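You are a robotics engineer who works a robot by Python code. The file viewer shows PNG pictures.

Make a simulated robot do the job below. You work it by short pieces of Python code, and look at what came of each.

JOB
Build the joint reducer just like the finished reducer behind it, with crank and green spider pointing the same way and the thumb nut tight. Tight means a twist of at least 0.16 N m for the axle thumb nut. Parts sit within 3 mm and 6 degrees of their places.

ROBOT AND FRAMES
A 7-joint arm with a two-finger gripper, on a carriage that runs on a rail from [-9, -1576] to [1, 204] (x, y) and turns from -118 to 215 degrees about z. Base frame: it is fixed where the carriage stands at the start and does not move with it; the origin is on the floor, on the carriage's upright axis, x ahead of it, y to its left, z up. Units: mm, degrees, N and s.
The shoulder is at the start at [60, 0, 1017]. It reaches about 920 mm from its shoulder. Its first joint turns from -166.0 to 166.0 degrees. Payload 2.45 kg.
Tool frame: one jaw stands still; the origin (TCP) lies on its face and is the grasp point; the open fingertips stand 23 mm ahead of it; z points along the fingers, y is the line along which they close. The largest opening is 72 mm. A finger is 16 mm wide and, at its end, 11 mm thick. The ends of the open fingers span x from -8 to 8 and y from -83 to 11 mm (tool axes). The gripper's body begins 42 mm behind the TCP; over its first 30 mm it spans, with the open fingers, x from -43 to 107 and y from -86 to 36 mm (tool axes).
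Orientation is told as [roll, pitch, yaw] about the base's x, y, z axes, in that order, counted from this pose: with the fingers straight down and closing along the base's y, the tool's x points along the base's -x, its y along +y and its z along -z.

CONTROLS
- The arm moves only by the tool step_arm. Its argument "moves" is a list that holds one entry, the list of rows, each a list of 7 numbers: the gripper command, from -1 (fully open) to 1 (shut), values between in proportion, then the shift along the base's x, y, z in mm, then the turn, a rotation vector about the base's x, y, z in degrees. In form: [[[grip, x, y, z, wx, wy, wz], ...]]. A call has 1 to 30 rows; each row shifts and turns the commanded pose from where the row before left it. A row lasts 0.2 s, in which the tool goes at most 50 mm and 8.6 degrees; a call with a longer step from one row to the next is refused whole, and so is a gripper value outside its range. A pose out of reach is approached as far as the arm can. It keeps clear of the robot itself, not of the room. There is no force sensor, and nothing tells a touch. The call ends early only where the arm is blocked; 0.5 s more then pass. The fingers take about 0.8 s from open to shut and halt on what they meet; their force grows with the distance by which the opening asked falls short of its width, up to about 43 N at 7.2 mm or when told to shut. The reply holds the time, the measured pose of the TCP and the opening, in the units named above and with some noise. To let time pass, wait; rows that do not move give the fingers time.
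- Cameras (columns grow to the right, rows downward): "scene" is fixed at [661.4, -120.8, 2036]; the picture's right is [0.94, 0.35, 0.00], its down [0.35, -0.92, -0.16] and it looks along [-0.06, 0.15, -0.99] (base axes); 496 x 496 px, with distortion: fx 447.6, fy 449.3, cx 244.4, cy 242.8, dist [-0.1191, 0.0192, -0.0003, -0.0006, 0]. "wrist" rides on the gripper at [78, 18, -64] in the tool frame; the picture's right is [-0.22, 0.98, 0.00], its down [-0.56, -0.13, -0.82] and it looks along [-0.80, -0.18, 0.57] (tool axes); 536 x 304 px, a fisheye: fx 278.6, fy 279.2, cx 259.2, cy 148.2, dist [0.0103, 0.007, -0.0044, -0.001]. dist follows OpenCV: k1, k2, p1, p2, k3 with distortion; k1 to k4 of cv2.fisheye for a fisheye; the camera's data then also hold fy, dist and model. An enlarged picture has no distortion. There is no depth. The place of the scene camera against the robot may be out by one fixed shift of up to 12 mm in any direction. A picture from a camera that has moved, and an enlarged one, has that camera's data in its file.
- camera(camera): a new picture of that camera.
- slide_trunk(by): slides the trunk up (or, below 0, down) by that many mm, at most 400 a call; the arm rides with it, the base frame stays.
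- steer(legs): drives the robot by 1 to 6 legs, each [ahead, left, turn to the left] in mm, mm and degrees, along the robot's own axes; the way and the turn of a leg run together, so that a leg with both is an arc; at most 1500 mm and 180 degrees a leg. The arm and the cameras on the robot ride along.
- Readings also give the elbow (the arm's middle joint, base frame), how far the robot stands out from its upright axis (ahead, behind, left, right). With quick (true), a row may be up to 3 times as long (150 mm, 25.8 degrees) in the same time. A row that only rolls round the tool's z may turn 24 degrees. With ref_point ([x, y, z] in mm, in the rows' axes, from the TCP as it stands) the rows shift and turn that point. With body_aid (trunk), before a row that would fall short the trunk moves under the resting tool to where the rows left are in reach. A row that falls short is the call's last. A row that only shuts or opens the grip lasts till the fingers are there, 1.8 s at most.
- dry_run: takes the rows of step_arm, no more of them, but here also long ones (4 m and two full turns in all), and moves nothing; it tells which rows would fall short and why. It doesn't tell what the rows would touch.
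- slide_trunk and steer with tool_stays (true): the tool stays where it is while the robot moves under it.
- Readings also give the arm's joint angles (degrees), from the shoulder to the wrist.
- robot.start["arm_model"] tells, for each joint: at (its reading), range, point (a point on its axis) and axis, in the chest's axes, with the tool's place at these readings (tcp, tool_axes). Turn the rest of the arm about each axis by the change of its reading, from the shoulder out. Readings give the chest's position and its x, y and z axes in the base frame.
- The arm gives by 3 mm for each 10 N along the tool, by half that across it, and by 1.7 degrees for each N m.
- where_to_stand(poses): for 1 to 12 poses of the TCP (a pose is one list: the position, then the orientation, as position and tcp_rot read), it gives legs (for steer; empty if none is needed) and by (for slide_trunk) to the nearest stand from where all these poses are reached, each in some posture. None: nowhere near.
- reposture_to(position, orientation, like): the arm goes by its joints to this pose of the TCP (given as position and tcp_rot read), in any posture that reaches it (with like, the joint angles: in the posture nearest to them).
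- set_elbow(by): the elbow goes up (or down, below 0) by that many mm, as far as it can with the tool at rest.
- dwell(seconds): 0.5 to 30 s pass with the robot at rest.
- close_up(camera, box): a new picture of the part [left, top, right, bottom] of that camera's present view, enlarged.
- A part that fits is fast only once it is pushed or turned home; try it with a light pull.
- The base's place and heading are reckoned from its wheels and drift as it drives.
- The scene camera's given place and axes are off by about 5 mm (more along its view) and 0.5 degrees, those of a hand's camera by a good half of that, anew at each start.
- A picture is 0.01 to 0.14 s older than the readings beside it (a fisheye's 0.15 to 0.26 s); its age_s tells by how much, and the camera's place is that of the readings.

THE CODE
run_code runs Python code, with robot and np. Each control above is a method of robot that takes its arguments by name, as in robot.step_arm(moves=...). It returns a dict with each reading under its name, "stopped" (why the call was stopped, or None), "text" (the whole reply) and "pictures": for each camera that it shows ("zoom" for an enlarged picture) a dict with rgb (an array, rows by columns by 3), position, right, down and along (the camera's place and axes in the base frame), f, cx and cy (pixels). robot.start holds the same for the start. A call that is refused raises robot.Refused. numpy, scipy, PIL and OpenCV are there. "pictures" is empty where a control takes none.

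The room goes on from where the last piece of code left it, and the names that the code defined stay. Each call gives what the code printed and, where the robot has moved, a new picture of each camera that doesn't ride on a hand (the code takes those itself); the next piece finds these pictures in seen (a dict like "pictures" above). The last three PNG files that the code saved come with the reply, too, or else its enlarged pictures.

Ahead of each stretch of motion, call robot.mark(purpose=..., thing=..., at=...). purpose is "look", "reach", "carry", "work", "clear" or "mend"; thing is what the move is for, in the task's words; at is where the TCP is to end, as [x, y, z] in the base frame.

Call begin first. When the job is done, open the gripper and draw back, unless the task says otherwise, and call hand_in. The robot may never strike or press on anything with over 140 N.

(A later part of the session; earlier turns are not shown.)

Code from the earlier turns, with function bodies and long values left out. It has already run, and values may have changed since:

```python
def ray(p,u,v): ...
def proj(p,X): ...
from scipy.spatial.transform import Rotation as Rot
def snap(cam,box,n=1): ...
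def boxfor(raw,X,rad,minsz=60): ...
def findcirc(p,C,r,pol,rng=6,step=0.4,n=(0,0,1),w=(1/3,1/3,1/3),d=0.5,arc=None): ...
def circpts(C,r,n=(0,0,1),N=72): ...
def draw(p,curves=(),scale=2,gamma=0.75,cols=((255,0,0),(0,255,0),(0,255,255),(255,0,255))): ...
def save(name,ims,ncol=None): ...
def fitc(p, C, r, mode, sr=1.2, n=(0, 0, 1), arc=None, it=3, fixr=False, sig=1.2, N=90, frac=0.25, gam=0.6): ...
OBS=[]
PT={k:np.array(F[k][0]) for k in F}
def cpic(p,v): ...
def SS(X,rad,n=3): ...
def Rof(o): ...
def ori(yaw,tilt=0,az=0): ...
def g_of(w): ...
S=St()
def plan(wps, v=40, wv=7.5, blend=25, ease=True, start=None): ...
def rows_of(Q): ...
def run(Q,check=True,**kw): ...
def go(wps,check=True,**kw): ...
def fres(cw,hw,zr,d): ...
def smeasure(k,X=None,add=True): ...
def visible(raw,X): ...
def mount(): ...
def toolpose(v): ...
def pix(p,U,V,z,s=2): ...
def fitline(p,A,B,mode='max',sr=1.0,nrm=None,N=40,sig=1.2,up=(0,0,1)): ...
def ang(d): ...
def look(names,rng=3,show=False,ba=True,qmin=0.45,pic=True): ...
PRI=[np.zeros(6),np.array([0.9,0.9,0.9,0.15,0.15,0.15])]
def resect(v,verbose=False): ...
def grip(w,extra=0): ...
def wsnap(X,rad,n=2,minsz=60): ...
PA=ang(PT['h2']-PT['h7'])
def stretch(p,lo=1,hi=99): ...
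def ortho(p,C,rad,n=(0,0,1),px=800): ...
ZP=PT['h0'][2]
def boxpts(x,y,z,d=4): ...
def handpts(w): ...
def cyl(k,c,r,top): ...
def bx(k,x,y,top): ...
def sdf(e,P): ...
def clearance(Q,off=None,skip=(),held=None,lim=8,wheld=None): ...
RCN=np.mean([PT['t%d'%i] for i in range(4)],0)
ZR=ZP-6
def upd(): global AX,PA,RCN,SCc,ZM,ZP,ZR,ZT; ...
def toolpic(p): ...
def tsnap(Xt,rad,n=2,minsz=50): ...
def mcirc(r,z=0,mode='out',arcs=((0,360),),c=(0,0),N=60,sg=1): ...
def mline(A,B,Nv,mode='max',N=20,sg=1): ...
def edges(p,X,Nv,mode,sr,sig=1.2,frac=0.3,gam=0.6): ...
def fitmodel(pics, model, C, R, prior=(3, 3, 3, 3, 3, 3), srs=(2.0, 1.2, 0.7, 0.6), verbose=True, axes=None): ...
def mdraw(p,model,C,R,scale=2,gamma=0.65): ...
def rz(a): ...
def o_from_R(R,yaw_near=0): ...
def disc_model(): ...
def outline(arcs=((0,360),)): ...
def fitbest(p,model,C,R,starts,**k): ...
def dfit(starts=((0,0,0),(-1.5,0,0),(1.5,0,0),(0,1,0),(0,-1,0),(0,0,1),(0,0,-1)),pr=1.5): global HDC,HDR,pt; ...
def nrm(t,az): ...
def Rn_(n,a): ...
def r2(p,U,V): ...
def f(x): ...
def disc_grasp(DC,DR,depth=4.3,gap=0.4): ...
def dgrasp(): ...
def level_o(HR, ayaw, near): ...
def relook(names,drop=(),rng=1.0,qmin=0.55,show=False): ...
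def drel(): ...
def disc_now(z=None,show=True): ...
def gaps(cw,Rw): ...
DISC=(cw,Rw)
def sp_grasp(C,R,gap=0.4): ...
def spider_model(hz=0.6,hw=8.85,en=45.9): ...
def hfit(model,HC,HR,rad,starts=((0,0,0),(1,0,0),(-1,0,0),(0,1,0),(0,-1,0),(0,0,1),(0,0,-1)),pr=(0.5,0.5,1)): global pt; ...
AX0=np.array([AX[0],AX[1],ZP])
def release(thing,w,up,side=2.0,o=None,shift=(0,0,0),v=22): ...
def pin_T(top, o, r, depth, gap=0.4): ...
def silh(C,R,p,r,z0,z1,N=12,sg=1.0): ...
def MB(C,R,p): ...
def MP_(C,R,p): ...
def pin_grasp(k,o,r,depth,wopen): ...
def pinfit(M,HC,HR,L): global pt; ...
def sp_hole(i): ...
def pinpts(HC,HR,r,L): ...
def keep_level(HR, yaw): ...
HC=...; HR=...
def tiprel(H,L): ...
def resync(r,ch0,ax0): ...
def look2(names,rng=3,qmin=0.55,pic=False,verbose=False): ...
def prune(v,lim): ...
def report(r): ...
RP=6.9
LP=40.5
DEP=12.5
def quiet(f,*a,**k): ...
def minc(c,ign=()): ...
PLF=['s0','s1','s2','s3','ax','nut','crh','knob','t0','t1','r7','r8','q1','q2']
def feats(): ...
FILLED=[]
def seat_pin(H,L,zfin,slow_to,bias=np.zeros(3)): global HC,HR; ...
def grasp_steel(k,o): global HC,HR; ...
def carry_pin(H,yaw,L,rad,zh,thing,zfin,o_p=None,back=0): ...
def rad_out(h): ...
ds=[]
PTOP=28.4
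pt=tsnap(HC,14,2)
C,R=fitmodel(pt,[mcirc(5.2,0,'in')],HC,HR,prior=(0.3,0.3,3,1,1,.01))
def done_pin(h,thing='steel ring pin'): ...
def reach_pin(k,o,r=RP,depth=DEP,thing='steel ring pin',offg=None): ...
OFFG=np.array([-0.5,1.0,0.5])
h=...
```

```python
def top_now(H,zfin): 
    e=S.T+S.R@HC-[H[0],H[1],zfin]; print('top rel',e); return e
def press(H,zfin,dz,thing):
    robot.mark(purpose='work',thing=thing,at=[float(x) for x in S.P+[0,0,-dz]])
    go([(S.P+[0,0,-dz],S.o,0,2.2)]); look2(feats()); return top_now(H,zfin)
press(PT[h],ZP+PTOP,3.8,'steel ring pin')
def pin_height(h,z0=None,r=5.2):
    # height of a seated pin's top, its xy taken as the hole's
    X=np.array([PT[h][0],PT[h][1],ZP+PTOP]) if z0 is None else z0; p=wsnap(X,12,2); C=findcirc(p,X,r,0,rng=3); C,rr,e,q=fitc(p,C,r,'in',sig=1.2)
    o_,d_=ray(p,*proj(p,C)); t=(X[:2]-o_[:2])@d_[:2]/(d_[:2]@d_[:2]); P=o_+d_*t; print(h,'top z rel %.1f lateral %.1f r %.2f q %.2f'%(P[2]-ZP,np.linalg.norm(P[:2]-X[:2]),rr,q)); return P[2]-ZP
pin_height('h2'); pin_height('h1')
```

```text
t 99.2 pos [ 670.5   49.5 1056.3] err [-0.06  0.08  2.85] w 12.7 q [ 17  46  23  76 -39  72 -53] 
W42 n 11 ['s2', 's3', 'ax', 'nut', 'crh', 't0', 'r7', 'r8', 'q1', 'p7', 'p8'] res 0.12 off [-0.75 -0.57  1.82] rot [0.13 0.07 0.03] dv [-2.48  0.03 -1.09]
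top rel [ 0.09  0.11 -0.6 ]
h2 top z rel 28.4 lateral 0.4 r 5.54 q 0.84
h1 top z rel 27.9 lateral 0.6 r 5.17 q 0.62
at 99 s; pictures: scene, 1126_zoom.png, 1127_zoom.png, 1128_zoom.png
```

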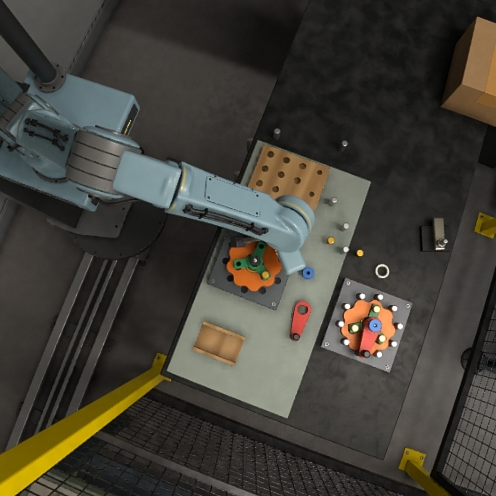

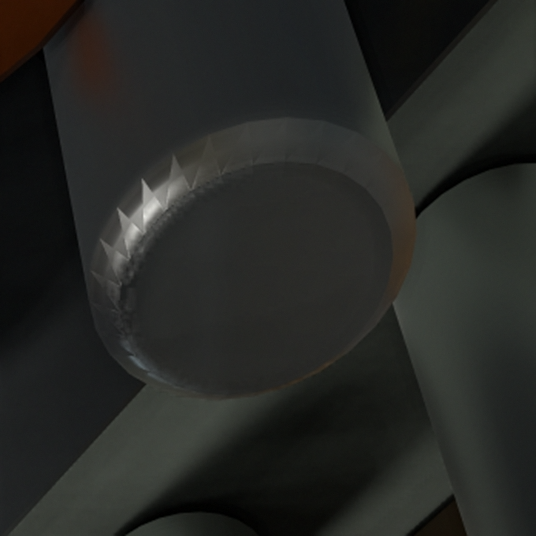

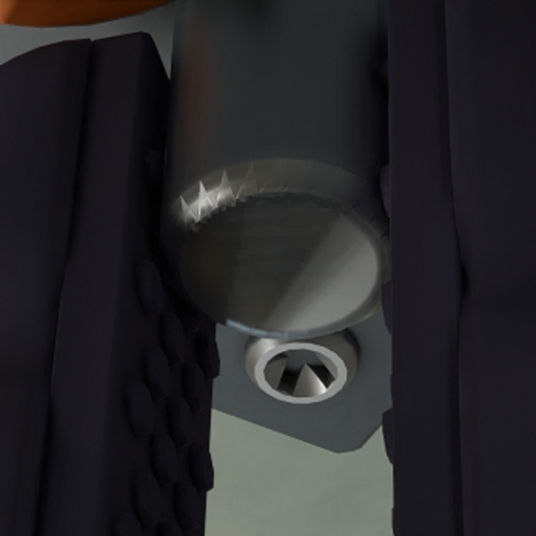

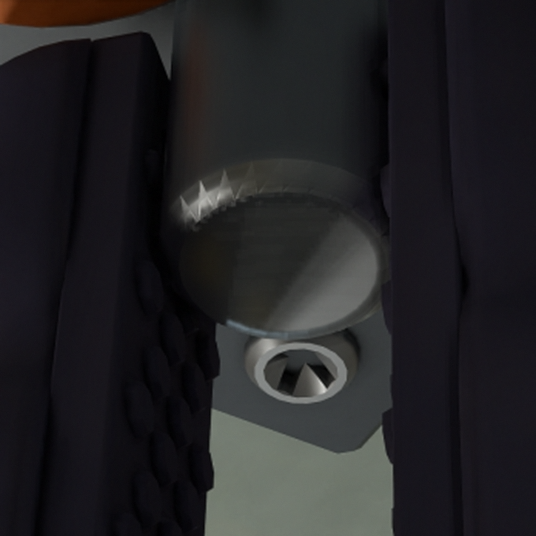

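```python
PLF+=['r0','r1','r2','r4','r5','r6','q0','wh']
def seat_pin(H,L,zfin,slow_to,bias=np.zeros(3),over=1.2):
    global HC,HR
    look2(feats(),pic=False); e=tiprel(H,L)-bias
    if S.nf<3: print('few features'); return False
    if np.hypot(e[0],e[1])>1.5:
        go([(S.P+[-e[0],-e[1],-min(2,max(0,e[2]-(14.5 if L>35 else 2)))],S.o,0,1.6)]); look2(feats()); e=tiprel(H,L)-bias
    zc=zfin-(S.R@HC)[2]-1.5-over; dz=zc-S.P[2]; dxy=np.array([-e[0],-e[1],0])
    go([(S.P+dxy+[0,0,-1.8],S.o,0,1.8),(S.P+dxy+[0,0,-slow_to],S.o,0,3.8),(S.P+dxy+[0,0,dz],S.o,0,5.5)],blend=[0.6,1])
    look2(feats(),pic=True); pt=tsnap(HC,14,2); C,R=quiet(fitmodel,pt,[mcirc(5.2 if L>35 else 6.45,0,'in')],HC,HR,prior=(0.3,0.3,3,1,1,.01)); print('slip',C-HC)
    e=top_now(H,zfin); return abs(e[2])<1.5 and np.hypot(e[0],e[1])<1.5 and np.linalg.norm(C-HC)<1.5
def steel(k,og,h,yaw,back=0):
    if not reach_pin(k,og): print('reach failed'); return False
    grasp_steel(k,og)
    if not 11<S.last['width']<14.5: print('bad grip'); return False
    if not carry_pin(PT[h],yaw,LP,RP,ZP+17.5,'steel ring pin',ZP+PTOP,back=back) : return False
    return seat_pin(PT[h],LP,ZP+PTOP,8,bias=0.2*rad_out(h))
done_pin('h1')
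ok=steel('p1',ori(22),'h0',15)
if ok:
    done_pin('h0'); ok=steel('p9',ori(8),'h9',-5)
print(ok)
```

```text
t 101.1 pos [ 669.4   52.3 1077.6] err [0.18 1.39 1.16] w 22.5 q [ 16  45  23  75 -39  75 -54] 
reach p1 0 0 10 {}
 t 103.4 pos [ 574.9  304.2 1067.4] err [0.84 1.94 2.07] w 24.4 q [ -9  38  21  89 -33  65  -5] 
W43 n 11 ['r7', 'r8', 'q1', 'q2', 'r0', 'r1', 'r2', 'r4', 'r5', 'r6', 'p1'] res 0.10 off [1.55 1.33 1.27] rot [0.4  0.04 0.09] dv [-0.49 -1.31  0.26]
 t 104.9 pos [ 574.8  301.7 1045.5] err [1.67 2.55 1.45] w 20.7 q [ -8  40  21  91 -32  61  -3] 
 t 106.1 pos [ 574.9  301.6 1045.4] err [1.77 2.45 1.35] w 12.4 q [ -8  40  21  91 -32  61  -3] 
W44 n 10 ['r7', 'q1', 'q2', 'r0', 'r1', 'r2', 'r4', 'r5', 'r6', 'q0'] res 0.27 off [ 0.39  0.14 -0.1 ] rot [0.55 0.07 0.24] dv [-1.21 -0.01 -0.62]
fit x [-0.07 -0.02  0.07  0.03 -0.04 -0.  ] med 0.039 q 0.70 sd [0.29 0.08 0.28 0.14 0.23 0.01]
in hand [-1.08 -6.69  8.75] d [ 0.39  0.01 -0.31] tilt [-0.03 -0.47]
carry 0 0 14 {}
 t 109.0 pos [ 696.    16.3 1086.1] err [1.72 0.79 1.39] w 12.4 q [ 15  48  16  64 -36  82 -38] 
W45 n 15 ['s2', 's3', 'crh', 'knob', 't1', 'q1', 'q2', 'r6', 'q0', 'p5', 'p6', 'p8', 'p9', 'p10', 'b1'] res 0.18 off [-0.12  0.11  1.58] rot [0.31 0.13 0.02] dv [0.15 0.38 0.8 ]
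tip rel hole [ 0.37  0.39 18.04]
 t 110.8 pos [ 694.8   15.8 1057.3] err [0.7  0.62 3.85] w 12.4 q [ 15  50  16  67 -35  77 -35] 
W46 n 12 ['s2', 's3', 'nut', 'crh', 'knob', 't1', 'q1', 'p6', 'p7', 'p8', 'p9', 'b1'] res 0.20 off [-0.48  0.39  2.26] rot [0.35 0.11 0.03] dv [-0.78  1.05 -0.81]
slip [-0.23  0.13  0.15]
top rel [-0.07  0.12 -0.44]
 t 112.6 pos [ 694.3   17.5 1078.5] err [0.71 0.39 2.05] w 22.5 q [ 15  48  16  65 -35  80 -37] 
reach p9 0 0 6 {}
 t 113.9 pos [ 712.9  100.5 1073.4] err [1.59 1.42 2.22] w 24.3 q [  7  51  16  62 -36  82 -23] 
W47 n 12 ['s2', 's3', 'nut', 'crh', 'knob', 't1', 'q1', 'q2', 'q0', 'p5', 'p6', 'p9'] res 0.29 off [-1.05 -1.87  2.37] rot [ 0.42 -0.11 -0.04] dv [-0.52 -0.89  1.8 ]
 t 115.4 pos [ 712.3   99.4 1051.3] err [0.02 0.42 2.49] w 20.4 q [  7  52  16  63 -35  79 -22] 
 t 116.2 pos [ 712.3   99.2 1051.5] err [0.02 0.22 2.69] w 12.3 q [  7  52  16  63 -35  79 -22] 
W48 n 10 ['s2', 'nut', 'crh', 't1', 'q1', 'q2', 'q0', 'p5', 'p6', 'p8'] res 0.13 off [-0.28 -0.48  0.99] rot [ 0.45 -0.12 -0.07] dv [-1.47  0.43 -1.54]
fit x [ 0.2  -0.03 -0.21 -0.03 -0.2   0.  ] med 0.041 q 0.76 sd [0.26 0.05 0.26 0.11 0.28 0.01]
in hand [-0.67 -7.11 10.8 ] d [-1.64 -0.46  1.75] tilt [-1.74  0.7 ]
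carry 0 0 9 {}
 t 118.1 pos [ 696.2  -24.5 1087.6] err [-1.76 -0.29  1.74] w 12.3 q [ 17  50  12  60 -33  86 -26] 
W49 n 9 ['s2', 's3', 'nut', 'knob', 't0', 'wh', 'p6', 'p10', 'b1'] res 0.18 off [-1.69 -0.24  2.06] rot [ 0.55 -0.32  0.34] dv [-0.14  0.83  1.46]
tip rel hole [-0.77  0.25 18.49]
 t 120.1 pos [ 700.6  -25.5 1057.9] err [ 1.68 -0.98  3.27] w 12.3 q [ 17  52  12  62 -31  81 -24] 
W50 n 9 ['s2', 's3', 'nut', 't0', 'q2', 'wh', 'p6', 'p10', 'b1'] res 0.16 off [-0.13 -0.84  2.43] rot [ 0.43 -0.3  -0.23] dv [-1.26 -0.16  0.32]
slip [-0.15  0.19  0.08]
top rel [ 1.46 -1.06 -0.25]
False
at 120 s; pictures: scene, a.png, w.png
```

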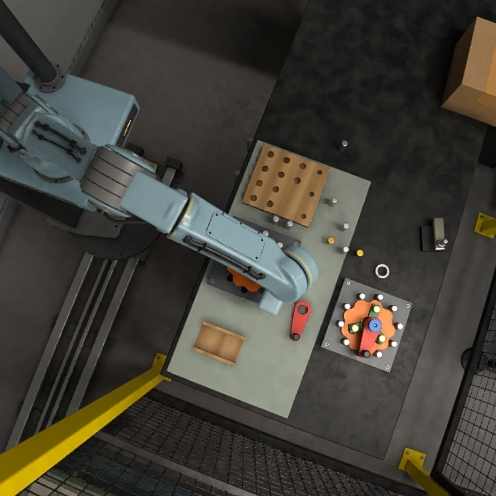

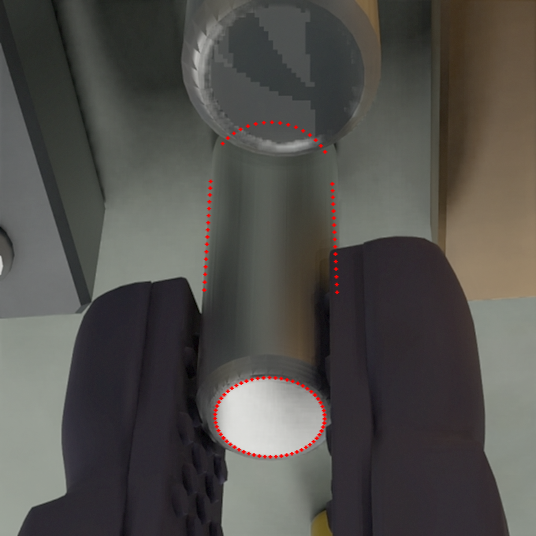

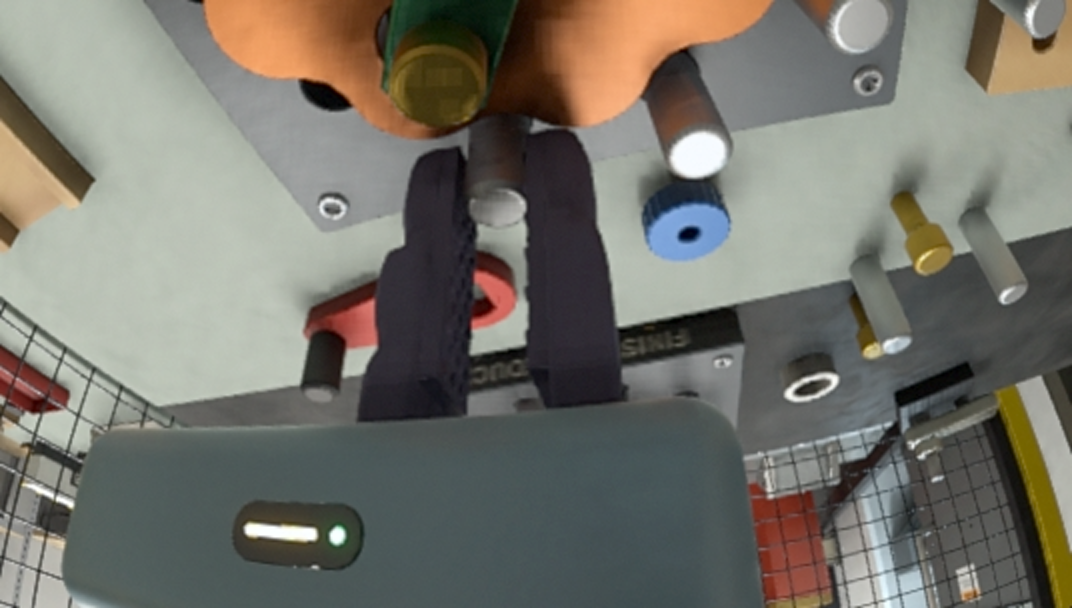

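```python
def pinfit(M,HC,HR,L):
    global pt
    pt=tsnap(HC+HR@np.array([0,0,-L*0.45]),L*0.45+7,2); C,R=quiet(fitbest,pt,M,HC,HR,[(0,0,0),(0.8,0,0),(-0.8,0,0),(0,0,0.8),(0,0,-0.8)],prior=(0.5,0.5,0.5,0.12,0.12,0.01))
    print('in hand',C,'d',C-HC,'tilt',np.degrees((HR.T@R)[:2,2]),'q %.2f'%fitmodel.q); return C,R
done_pin('h9')
ok=steel('p8',ori(-12),'h8',-30)
if ok:
    done_pin('h8'); ok=steel('p7',ori(-15),'h7',-5)
print(ok)
```

```text
t 122.0 pos [ 698.9  -21.4 1078.3] err [-0.19  1.13  0.62] w 22.5 q [ 16  50  12  61 -32  84 -25] 
reach p8 0 0 7 {}
 t 123.5 pos [ 681.9  107.3 1074. ] err [0.73 1.08 2.82] w 24.4 q [  5  45  12  72 -30  75  -1] 
W51 n 10 ['s2', 's3', 'ax', 'crh', 't0', 'q1', 'q2', 'p5', 'p6', 'p8'] res 0.12 off [ 0.63 -2.47  3.34] rot [ 0.37 -0.22  0.14] dv [ 0.54 -2.27  2.77]
 t 124.9 pos [ 678.9  107.8 1049.3] err [-0.52  1.04  1.46] w 20.3 q [  5  47  12  74 -29  71   1] 
 t 125.7 pos [ 678.8  107.7 1049.1] err [-0.62  0.94  1.26] w 12.5 q [  6  47  12  74 -29  71   1] 
W52 n 6 ['s3', 'q1', 'q2', 'q0', 'p5', 'p7'] res 0.15 off [-0.58  0.58 -0.26] rot [ 0.43 -0.45 -0.08] dv [-0.65  0.38 -0.67]
in hand [-2.11 -6.97  6.67] d [-0.32 -0.22 -0.14] tilt [-0.07 -0.37] q 0.61
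carry 0 0 10 {('held', 'B1'): 4.7}
 t 127.8 pos [ 675.1  -55.  1084.1] err [0.26 1.22 1.57] w 12.5 q [ 17  46   6  68 -27  77  -2] 
W53 n 4 ['nut', 'crh', 't0', 't1'] res 0.05 off [-0.42  2.24  2.31] rot [-0.05 -0.31  0.02] dv [-1.02  1.05  2.15]
tip rel hole [ 0.44  2.2  18.81]
 t 128.4 pos [ 673.8  -57.4 1082.2] err [-0.72  1.19  1.67] w 12.5 q [ 17  46   6  68 -27  77  -2] 
W54 n 4 ['nut', 'crh', 't0', 't1'] res 0.04 off [-0.51  3.12  1.56] rot [-0.06 -0.31  0.06] dv [0.42 2.63 0.48]
tip rel hole [ 0.02  0.7  16.06]
 t 130.2 pos [ 675.5  -57.6 1056.8] err [0.89 1.85 5.56] w 12.5 q [ 18  48   8  70 -27  74   0] 
W55 n 3 ['nut', 'crh', 't0'] res 0.05 off [-0.24  2.36  3.88] rot [ 0.28 -0.06  0.02] dv [-0.2   0.36 -1.7 ]
slip [-0.15  0.08  0.1 ]
top rel [ 0.14 -0.83  1.15]
 t 132.1 pos [ 675.9  -57.4 1074.1] err [ 0.29  0.32 -0.14] w 22.4 q [ 18  47   8  68 -28  77  -1] 
reach p7 -20 5 8 {('fing', 'B1'): 5.8}
 t 134.0 pos [ 646.6  105.9 1073.9] err [-2.16  0.68  2.72] w 24.3 q [  6  40  11  81 -27  69   4] 
W56 n 13 ['s2', 's3', 'ax', 'nut', 'q1', 'q2', 'q0', 'h3', 'h4', 'p5', 'p6', 'p7', 'b1'] res 0.18 off [-2.07 -0.06  0.85] rot [ 0.18 -0.14 -0.2 ] dv [ 0.13 -0.98 -0.83]
 t 135.4 pos [ 648.7  103.7 1051.5] err [-0.86  0.31  1.16] w 20.3 q [  6  42  11  82 -27  66   5] 
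 t 136.2 pos [ 648.7  103.6 1051.3] err [-0.86  0.21  0.96] w 12.3 q [  6  42  11  82 -27  66   5] 
W57 n 8 ['s2', 'q1', 'q2', 'r6', 'q0', 'h3', 'h4', 'p5'] res 0.12 off [-0.46  0.37 -0.34] rot [ 0.22 -0.11 -0.16] dv [-0.7   0.8  -1.15]
in hand [ 1.37 -6.75  9.04] d [-0.07 -0.1  -0.23] tilt [ 0.07 -0.15] q 0.65
carry 30 0 11 {}
 t 138.6 pos [ 637.8  -68.9 1087.6] err [ 1.   -0.12  2.64] w 12.3 q [ 24  41  13  78 -30  73 -24] 
W58 n 7 ['ax', 'nut', 'knob', 't0', 'q2', 'wh', 'p6'] res 0.21 off [-0.83 -0.44  1.66] rot [ 0.48 -0.11 -0.12] dv [-1.72  0.01  0.84]
tip rel hole [-0.15 -0.02 18.1 ]
 t 140.7 pos [ 636.6  -67.9 1070.4] err [-0.35  1.06 16.68] w 12.3 q [ 23  42  13  79 -29  70 -22] 
W59 n 5 ['ax', 'nut', 't0', 'p6', 'b1'] res 0.21 off [-1.85  0.46 15.88] rot [ 0.13 -0.55 -0.22] dv [-0.55  0.03 -0.65]
slip [ 0.16 -0.87  1.99]
top rel [-1.03  0.31 13.21]
False
at 141 s; pictures: scene, a.png, w.png
```

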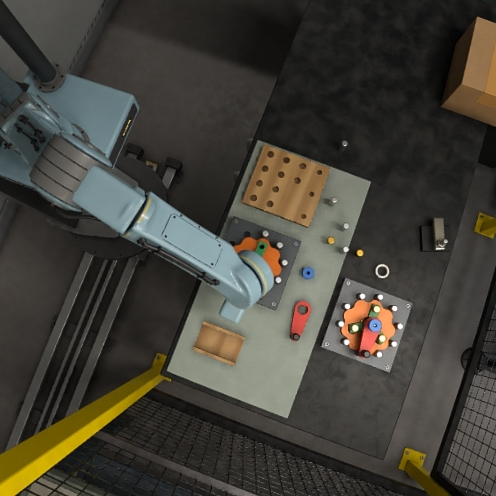

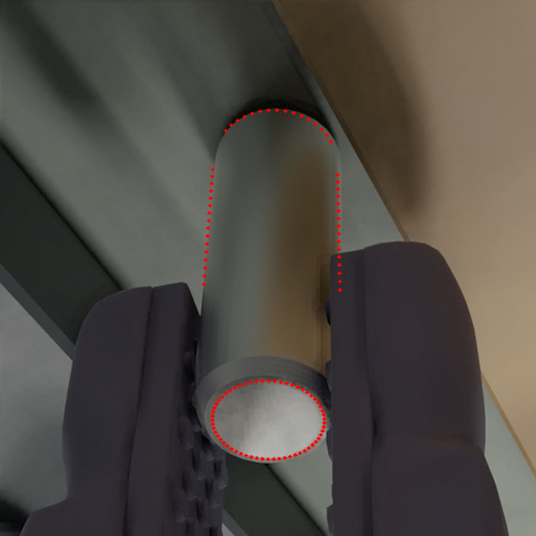

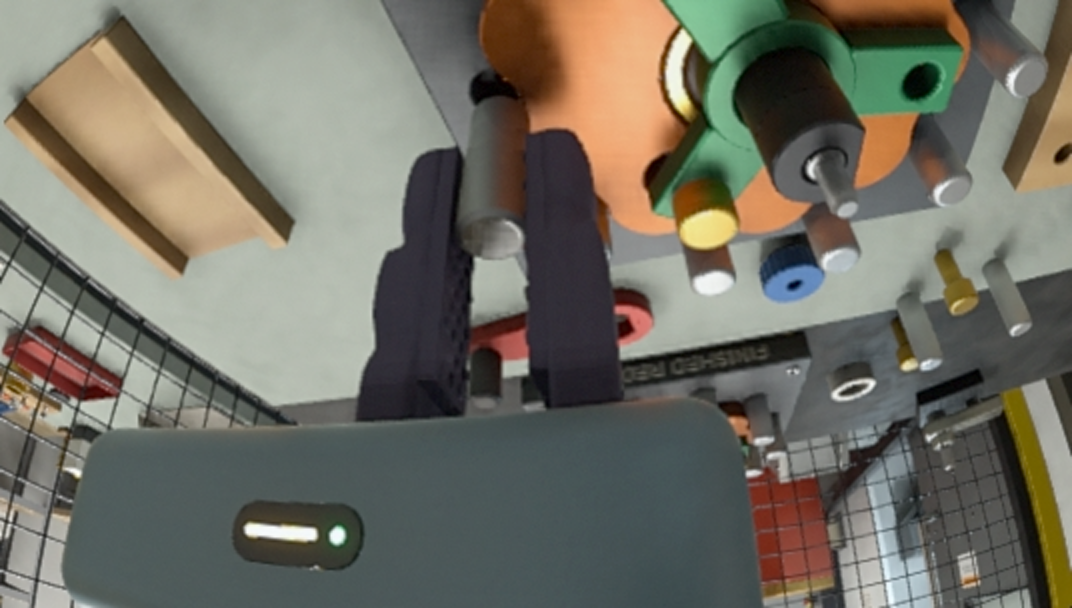

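```python
p=wsnap([PT['h7'][0],PT['h7'][1],ZP+22],30,3); save('a',draw(p,[circpts(PT['h7'],7.9),(outline()['X']@DISC[1].T+DISC[0])],gamma=0.55))
robot.mark(purpose='mend',thing='steel ring pin',at=[float(x) for x in S.P+[0,0,22]])
go([(S.P+[0,0,21],S.o,0,6)])
look2(feats(),pic=True)
C0=HC+[0,0,-10]; pt=tsnap(C0+[0,0,18],27,2); C,R=fitbest(pt,MP_,C0,HR,[(x,0,z) for x in (-1.5,0,1.5) for z in (-3,-1.5,0,1.5,3)],prior=(2,0.5,3,3,3,0.01)); print(C,np.degrees((HR.T@R)[:2,2])); save('b',mdraw(pt,MP_,C,R))
```

```text
t 142.0 pos [ 637.2  -68.7 1076. ] err [0.25 0.26 1.28] w 12.3 q [ 23  42  13  78 -29  71 -23] 
W60 n 3 ['ax', 'nut', 'p6'] res 0.05 off [ 0.17  1.08 -1.26] rot [ 0.39 -0.11 -0.15] dv [-0.65  0.92 -2.68]
fit x [ 0.19 -0.1  -0.26  0.03  0.09  0.  ] med 0.093 q 0.60 sd [0.29 0.19 0.33 0.19 0.25 0.01]
[ 2.19 -6.79 -0.04] [-2.71  0.4 ]
at 142 s; pictures: scene, a.png, w.png, b.png
```

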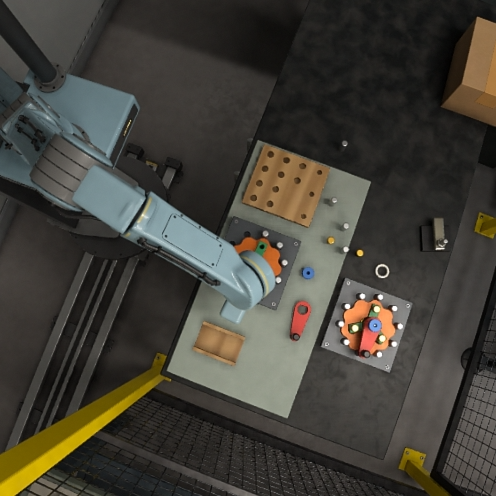

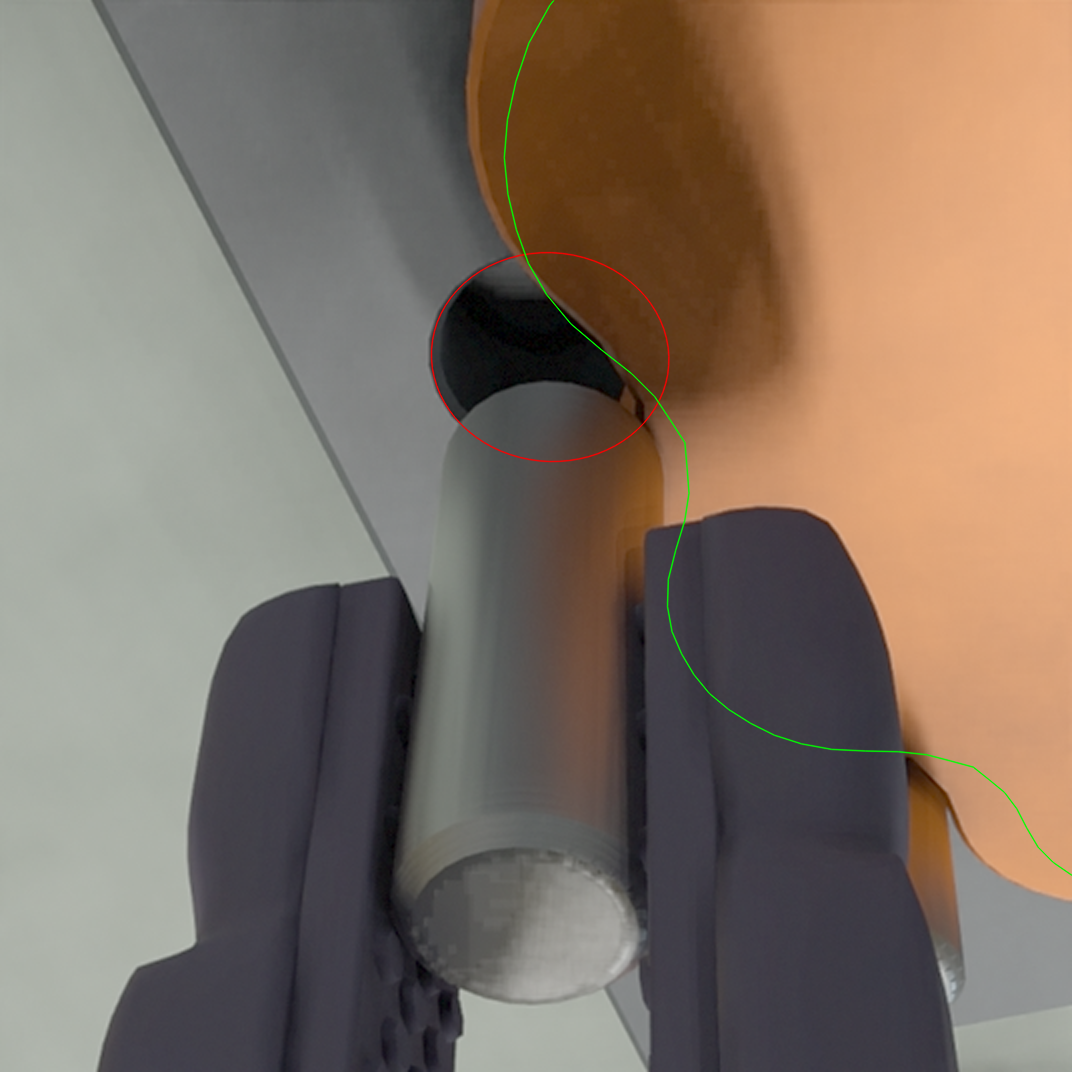

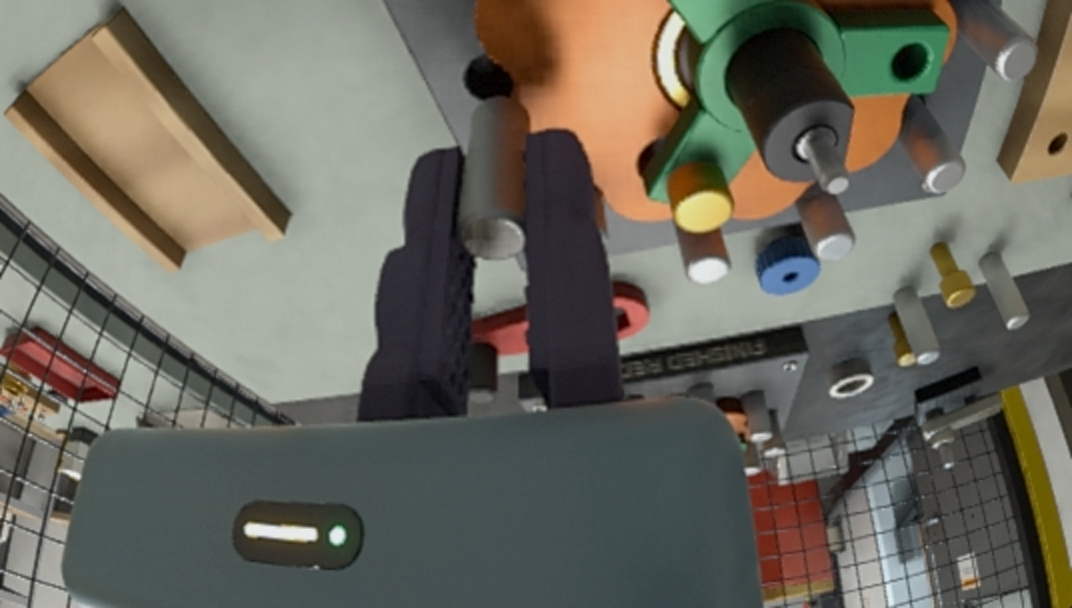

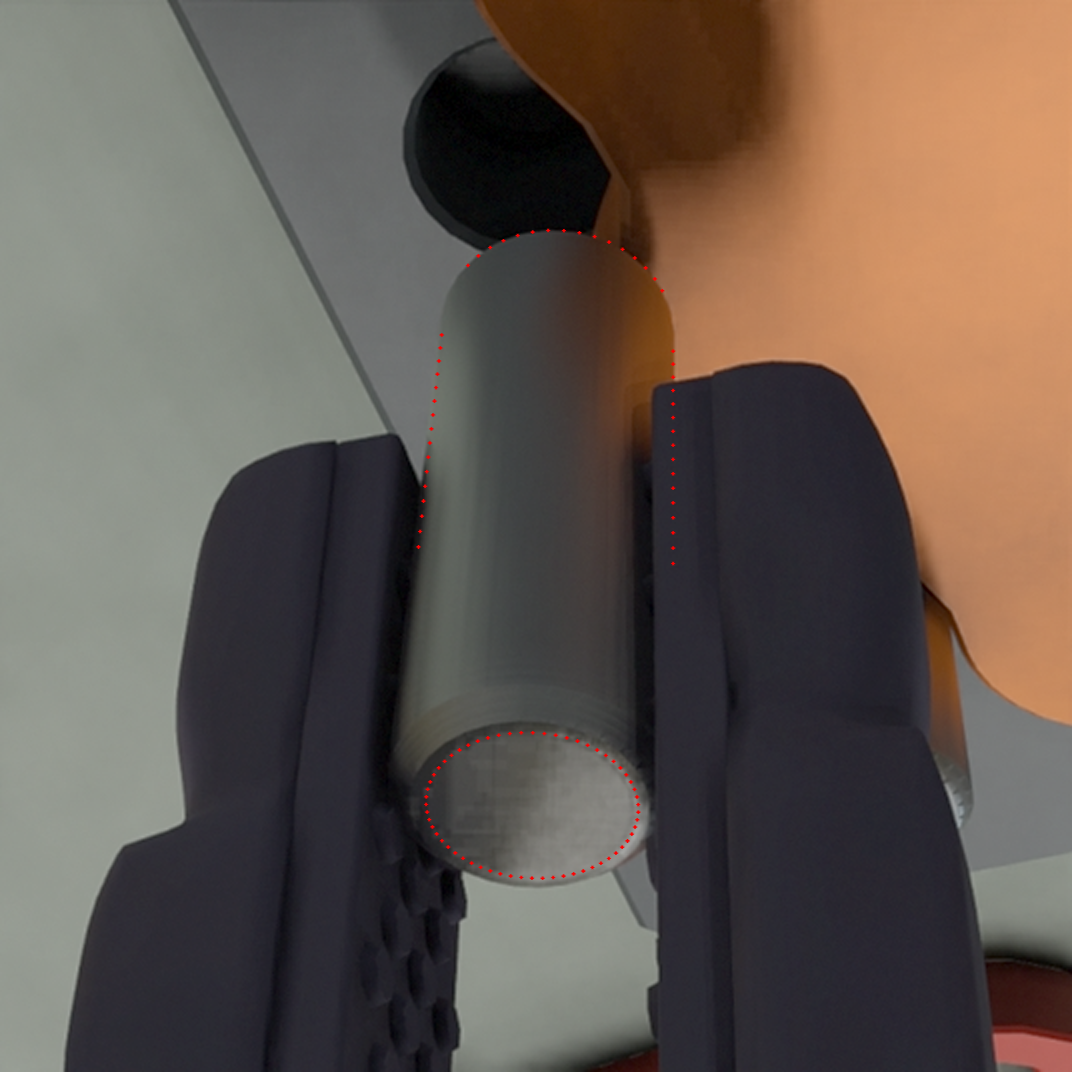

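```python
def disc_meas(wrist=True):
    global DISC
    c0=AX0+[0,-4.3,12.0]; pics=[SS(c0,72,3)]
    if wrist:
        b=boxfor(cpic(S.raw,S.v),c0,65,60) or [200,0,480,130]; pics.append(cpic(snap('wrist',b,2),S.v))
    best=None
    for da in (-1.5,0,1.5):
        for s in ((0,0,0),(0,-1,0),(1,0,0),(-1,0,0)):
            c,R=fitmodel(pics,[outline()],c0+s,rz(PA+120+da),prior=(1.5,1.5,0.05,0.05,0.05,2),verbose=False)
            if best is None or fitmodel.q>best[0]: best=(fitmodel.q,c,R)
    DISC=best[1:]; print('disc',DISC[0]-AX0,'dir %.2f q %.2f'%((ang(DISC[1][:,0])-PA)%360,best[0])); gaps(*DISC); return pics
relook(['h7','s3','t0','wh','b1','p10'],qmin=0.5,rng=1.5)
pics=disc_meas(); save('a',[mdraw(p,[outline()],*DISC,scale=1) for p in pics])
p=wsnap(AX0+[0,0,46.3],16,3); im=ortho(p,AX0+[0,0,46.3],14,px=560); l,h_=np.percentile(im,2),np.percentile(im,70); save('b',((im-l)/(h_-l)*255).clip(0,255).astype(np.uint8))
```

```text
Xh7 d0.9 r9.06 q0.61; t0 d0.6 r3.70 q0.72; wh d0.6 r12.09 q0.54; b1 d0.6 r6.42 q0.61; p10 d0.2 r5.04 q0.53
resect 7 res [0.04 0.08 0.06 0.14 0.07 0.17 0.15] sd [0.26 0.16 0.26 0.06 0.04 0.03]
off [ 0.24  1.12 -1.36]
disc [ 0.25 -4.48 11.95] dir 116.34 q 0.31
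pin gaps [2.82, 2.39, 1.66, 0.75, -0.14, -0.81, -1.35, -1.21, 0.16, 2.82]
at 142 s; pictures: a.png, b.png
```

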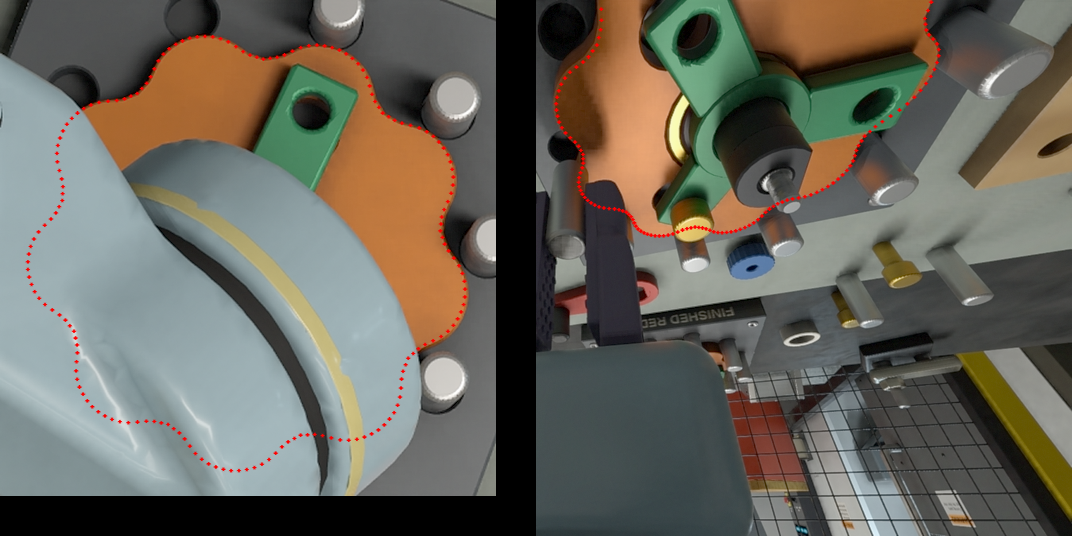

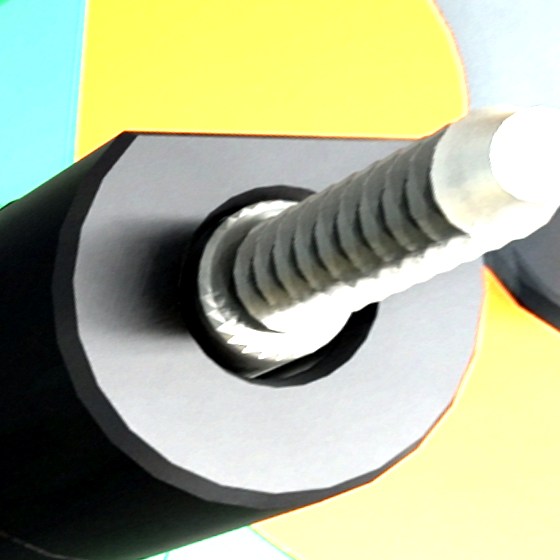

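```python
def MP2(C,R,p):
    s,a0=silh(C,R,p,6.9,-27,-37,N=16)
    s2,_=silh(C,R,p,6.9,-3,-10,N=8)
    left=[m for m in s2 if (R@m['N'][0])[1]<0]
    return s+[mcirc(6.9,-38.8,'max',arcs=((a0-65,a0+65),),N=60,sg=1),mcirc(5.2,0,'in',N=60,sg=1)]
pt=tsnap(C+[0,0,19],26,6)
res=[]
for x in (-2,-1,0,1,2):
    for z in (-2,-1,0,1):
        c,R_=fitmodel(pt,MP2,C+[x,0,z],R,prior=(2,0.3,3,2,2,0.01),srs=(1.2,0.8,0.6),verbose=False); res.append((round(fitmodel.q,2),c,np.degrees((Rof(S.o)@R_)[:2,2]),c-R_[:,2]*LP,R_))
for r_ in sorted(res,key=lambda r:-r[0])[:6]: print(r_[:4])
b=max(res,key=lambda r:r[0]); p2=tsnap(b[1],10,6); l,h_=np.percentile(p2['avg'],2),np.percentile(p2['avg'],99); p2['avg']=((p2['avg']-l)/(h_-l)*255).clip(0,255)
save('a',mdraw(p2,[mcirc(5.2,0),mcirc(6.9,-1.7)],b[1],b[4],gamma=0.8))
def pin_gap(P,D=None):
    c,R=DISC if D is None else D; o=outline(); X=(o['X']+0.55*o['N'])@R.T+c
    X=np.vstack([X+(np.roll(X,-1,0)-X)*t for t in (0,.25,.5,.75)]); d=np.linalg.norm(X[:,:2]-np.asarray(P)[:2],axis=1); return d.min()-6.9
for dx in (-5,-4,-3,-2,-1,0,1,2,3): print(dx,[round(pin_gap(PT['h7']+[dx,dy,0]),2) for dy in (0.5,0,-1,-2,-3)],round(pin_gap(PT['h7']+[dx,0,0],(AX0+[0,-4.1,12],rz(PA+120))),2))
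```

```text
(np.float64(0.68), array([ 2.46, -6.62, -0.37]), array([-2.84,  0.12]), array([ 0.56, -6.62, 40.08]))
(np.float64(0.68), array([ 2.68, -6.55, -0.58]), array([-2.98,  0.18]), array([ 0.69, -6.57, 39.87]))
(np.float64(0.67), array([ 2.71, -6.55, -0.6 ]), array([-2.99,  0.18]), array([ 0.71, -6.57, 39.85]))
(np.float64(0.66), array([ 2.2 , -6.74, -0.15]), array([-2.66,  0.01]), array([ 0.44, -6.66, 40.31]))
(np.float64(0.65), array([ 2.13, -6.88, -0.21]), array([-2.51, -0.28]), array([ 0.49, -6.61, 40.26]))
(np.float64(0.65), array([ 2.47, -6.63, -0.38]), array([-2.84,  0.11]), array([ 0.57, -6.61, 40.07]))
-5 [np.float64(-0.54), np.float64(-0.05), np.float64(0.91), np.float64(1.86), np.float64(2.78)] -1.59
-4 [np.float64(-0.39), np.float64(0.1), np.float64(1.09), np.float64(2.08), np.float64(3.07)] -1.1
-3 [np.float64(-0.48), np.float64(-0.01), np.float64(0.95), np.float64(1.91), np.float64(2.82)] -0.59
-2 [np.float64(-0.77), np.float64(-0.3), np.float64(0.59), np.float64(1.47), np.float64(2.29)] -0.15
-1 [np.float64(-1.2), np.float64(-0.76), np.float64(0.08), np.float64(0.9), np.float64(1.73)] 0.17
0 [np.float64(-1.72), np.float64(-1.31), np.float64(-0.48), np.float64(0.34), np.float64(1.17)] 0.38
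1 [np.float64(-2.29), np.float64(-1.88), np.float64(-1.05), np.float64(-0.2), np.float64(0.65)] 0.17
2 [np.float64(-2.85), np.float64(-2.43), np.float64(-1.58), np.float64(-0.73), np.float64(0.12)] -0.15
3 [np.float64(-3.38), np.float64(-2.95), np.float64(-2.11), np.float64(-1.26), np.float64(-0.41)] -0.6
at 142 s; pictures: a.png
```

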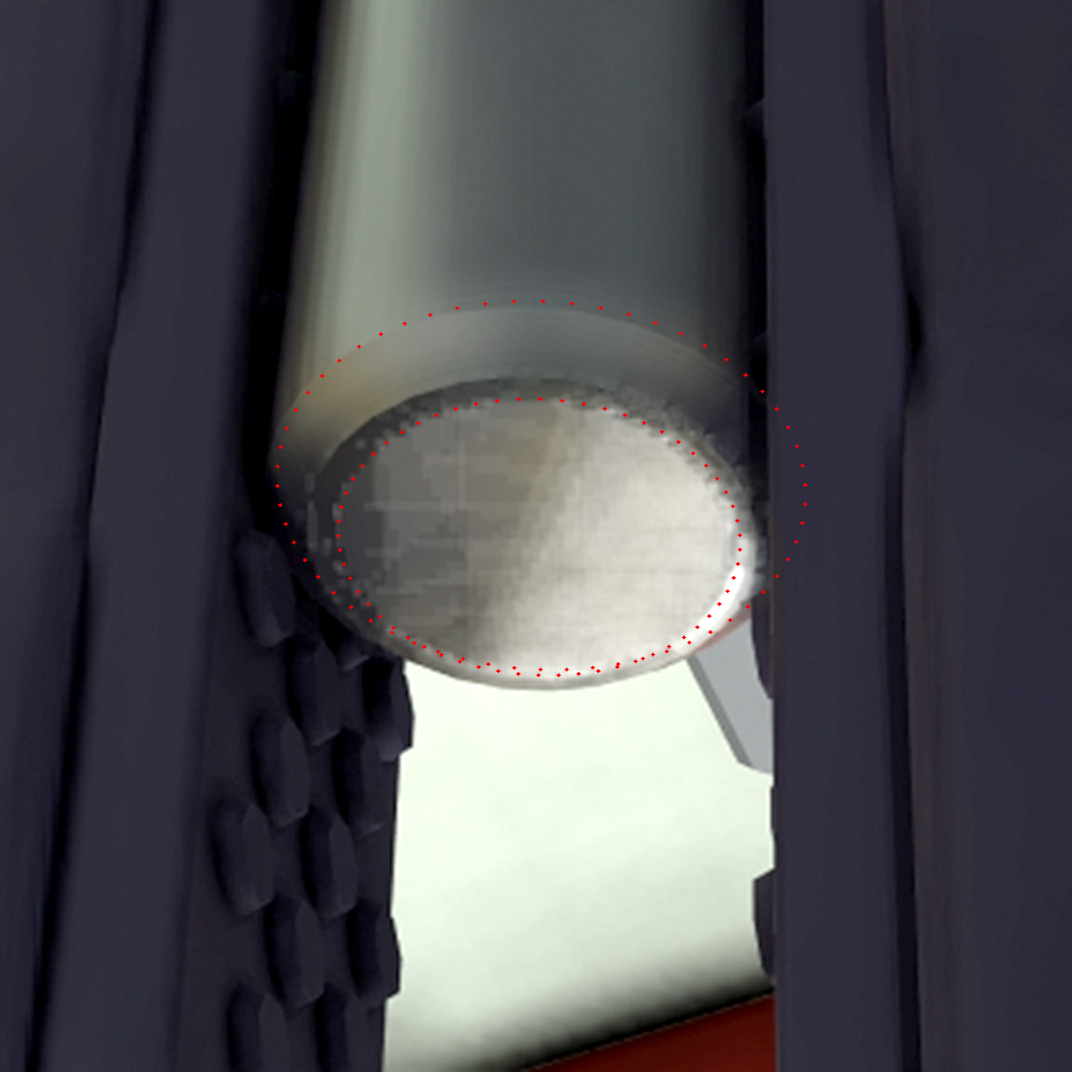

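```python
HC=b[1]; HR=b[4]
def keep_level2(HR):
    R=S.R; a=R@HR[:,2]; ax_=np.cross(a,[0,0,1.]); s=np.linalg.norm(ax_); return o_from_R(Rot.from_rotvec(ax_/max(s,1e-9)*np.arcsin(min(s,1))).as_matrix()@Rof(S.o),S.o[0])
o_p=keep_level2(HR); print(o_p); TIP=HC-HR[:,2]*LP; H7=PT['h7']; Rerr=S.R@Rof(S.o).T
def cmd_for(X,o,off): return np.asarray(X,float)-Rerr@Rof(o)@TIP-off
off=S.off*[1,1,0]+[0,0,0.5]
robot.mark(purpose='mend',thing='orange cycloid disc',at=[float(x) for x in cmd_for(H7+[1.5,0.6,4],o_p,off)])
go([(cmd_for(H7+[-3.8,-4,15],o_p,off),o_p,0,3),(cmd_for(H7+[-3.8,-3.5,4.5],o_p,off),o_p,0,4)],blend=1,wv=1.5)
FEA=['ax','nut','t0','wh','b1','p10','p6','s2','knob','crh']
look2(FEA,qmin=0.5); e=tiprel(H7,LP); off=S.off
go([(cmd_for(H7+[-3.6,0,4],o_p,off),o_p,0,1.6),(cmd_for(H7+[1.6,0.6,4],o_p,off),o_p,0,1.4)],blend=1)
look2(FEA,qmin=0.5,pic=True); e=tiprel(H7,LP); pics=disc_meas()
```

```text
[-5.   -2.74 -0.19]
 t 143.5 pos [ 634.   -73.2 1063.5] err [0.77 0.37 0.7 ] w 12.3 q [ 23  44  12  78 -30  73 -24] 
W61 n 6 ['ax', 'nut', 't0', 'wh', 'b1', 'p6'] res 0.18 off [-0.74  0.15  0.53] rot [ 0.29 -0.34 -0.15] dv [-1.06  1.43 -0.17]
tip rel hole [-4.6  -4.57  4.53]
 t 145.4 pos [ 640.8  -67.8 1063.1] err [1.18 0.7  0.83] w 12.3 q [ 22  44  12  76 -31  74 -24] 
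W62 n 5 ['ax', 'nut', 't0', 'wh', 'p6'] res 0.12 off [-1.63 -0.77 -0.44] rot [ 0.3  -0.21 -0.18] dv [-1.46 -0.92 -0.11]
tip rel hole [ 0.81 -0.4   3.03]
disc [ 0.71 -3.09 11.93] dir 117.63 q 0.29
pin gaps [0.79, 0.36, 0.1, -0.11, -0.2, 0.01, 0.28, 0.84, 1.45, 1.23]
at 145 s; pictures: scene, w.png
```

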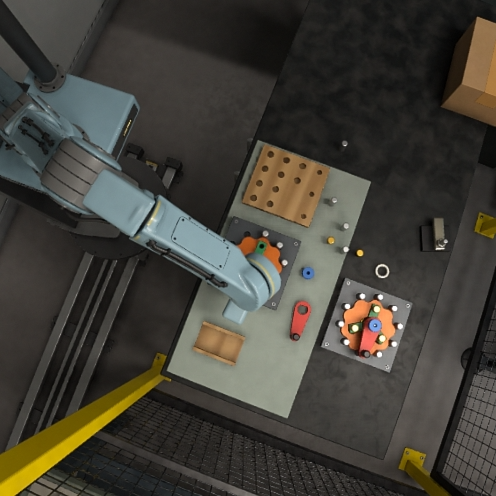

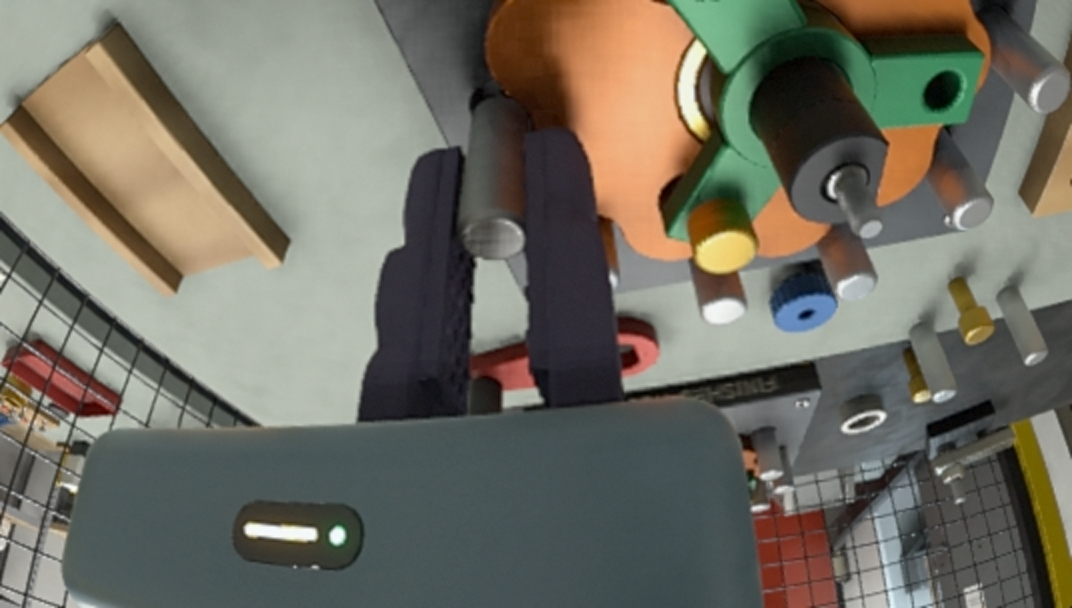

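```python
print(TIP,H7,o_p,FEA)
r=robot.camera(camera='wrist'); from PIL import Image
Image.fromarray(r['pictures']['wrist']['rgb']).resize((1072,608),Image.LANCZOS).save('w.png')
p=SS(AX0+[0,0,22],95,2); save('s',p['rgb'] if isinstance(p,dict) else p)
```

```text
[ 0.56 -6.62 40.08] [ 634.25  -75.32 1018.78] [-5.   -2.74 -0.19] ['ax', 'nut', 't0', 'wh', 'b1', 'p10', 'p6', 's2', 'knob', 'crh']
at 145 s; pictures: w.png, s.png
```

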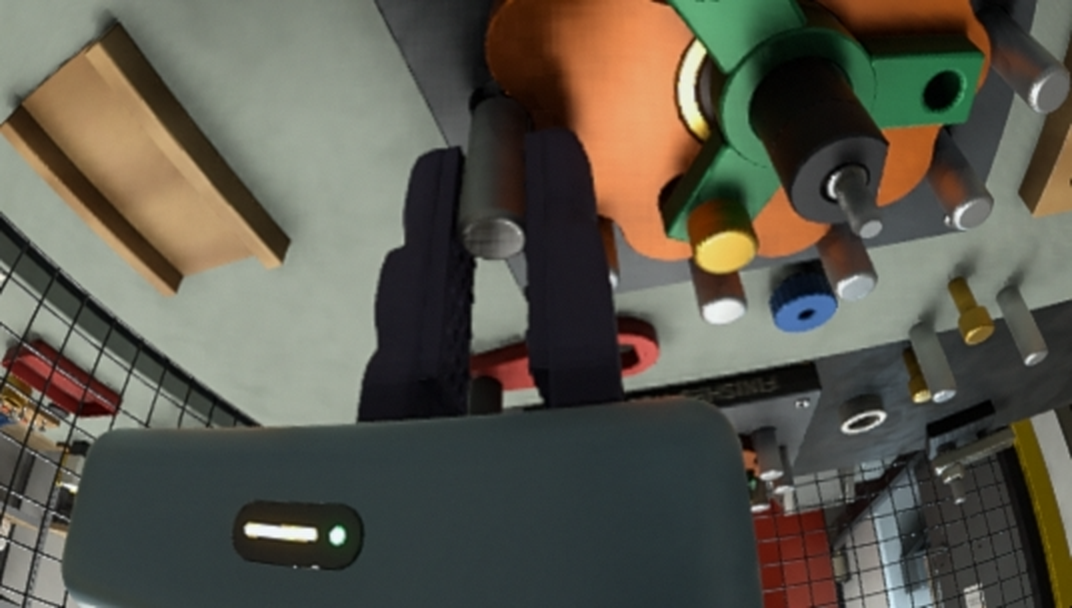

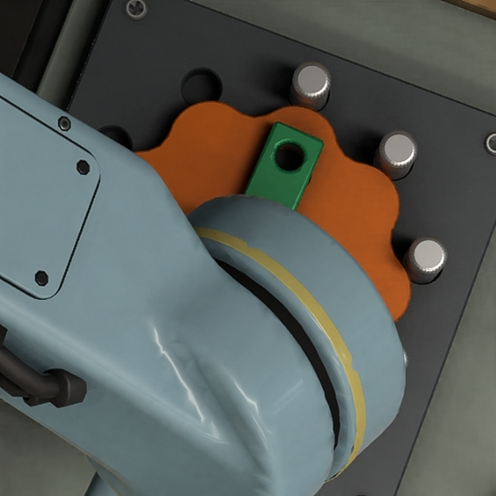

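```python
look2(feats()+[f for f in FEA if f not in feats()],pic=True)
e=S.T+S.R@TIP-H7; print('tip rel',e)
robot.mark(purpose='carry',thing='steel ring pin',at=[float(x) for x in S.P+[-e[0],-e[1],-e[2]-4]])
d=np.array([-e[0],-e[1]-0.1,0])
go([(S.P+d+[0,0,-0.6],S.o,0,1.0),(S.P+d+[0,0,-e[2]-4.3],S.o,0,1.8)],blend=0.3)
look2(feats()+[f for f in FEA if f not in feats()],pic=True); print('tip rel',S.T+S.R@TIP-H7)
pt=tsnap(HC+HR@np.array([0,0,-20]),30,2); save('a',mdraw(pt,MP_,HC,HR,scale=2))
```

```text
W63 n 3 ['ax', 'nut', 't0'] res 0.07 off [-0.66 -0.34 -1.08] rot [ 0.17 -0.32 -0.18] dv [-0.49 -0.5  -0.75]
tip rel [ 1.85 -0.07  2.4 ]
 t 147.0 pos [ 638.8  -66.9 1056. ] err [1.03 1.63 0.43] w 12.3 q [ 22  44  12  77 -30  73 -23] 
W64 n 4 ['ax', 'nut', 't0', 'wh'] res 0.13 off [-0.36  0.65  0.42] rot [ 0.22 -0.28 -0.21] dv [ 0.08  0.35 -1.61]
tip rel [ 0.26  0.92 -2.8 ]
at 147 s; pictures: scene, w.png, a.png
```

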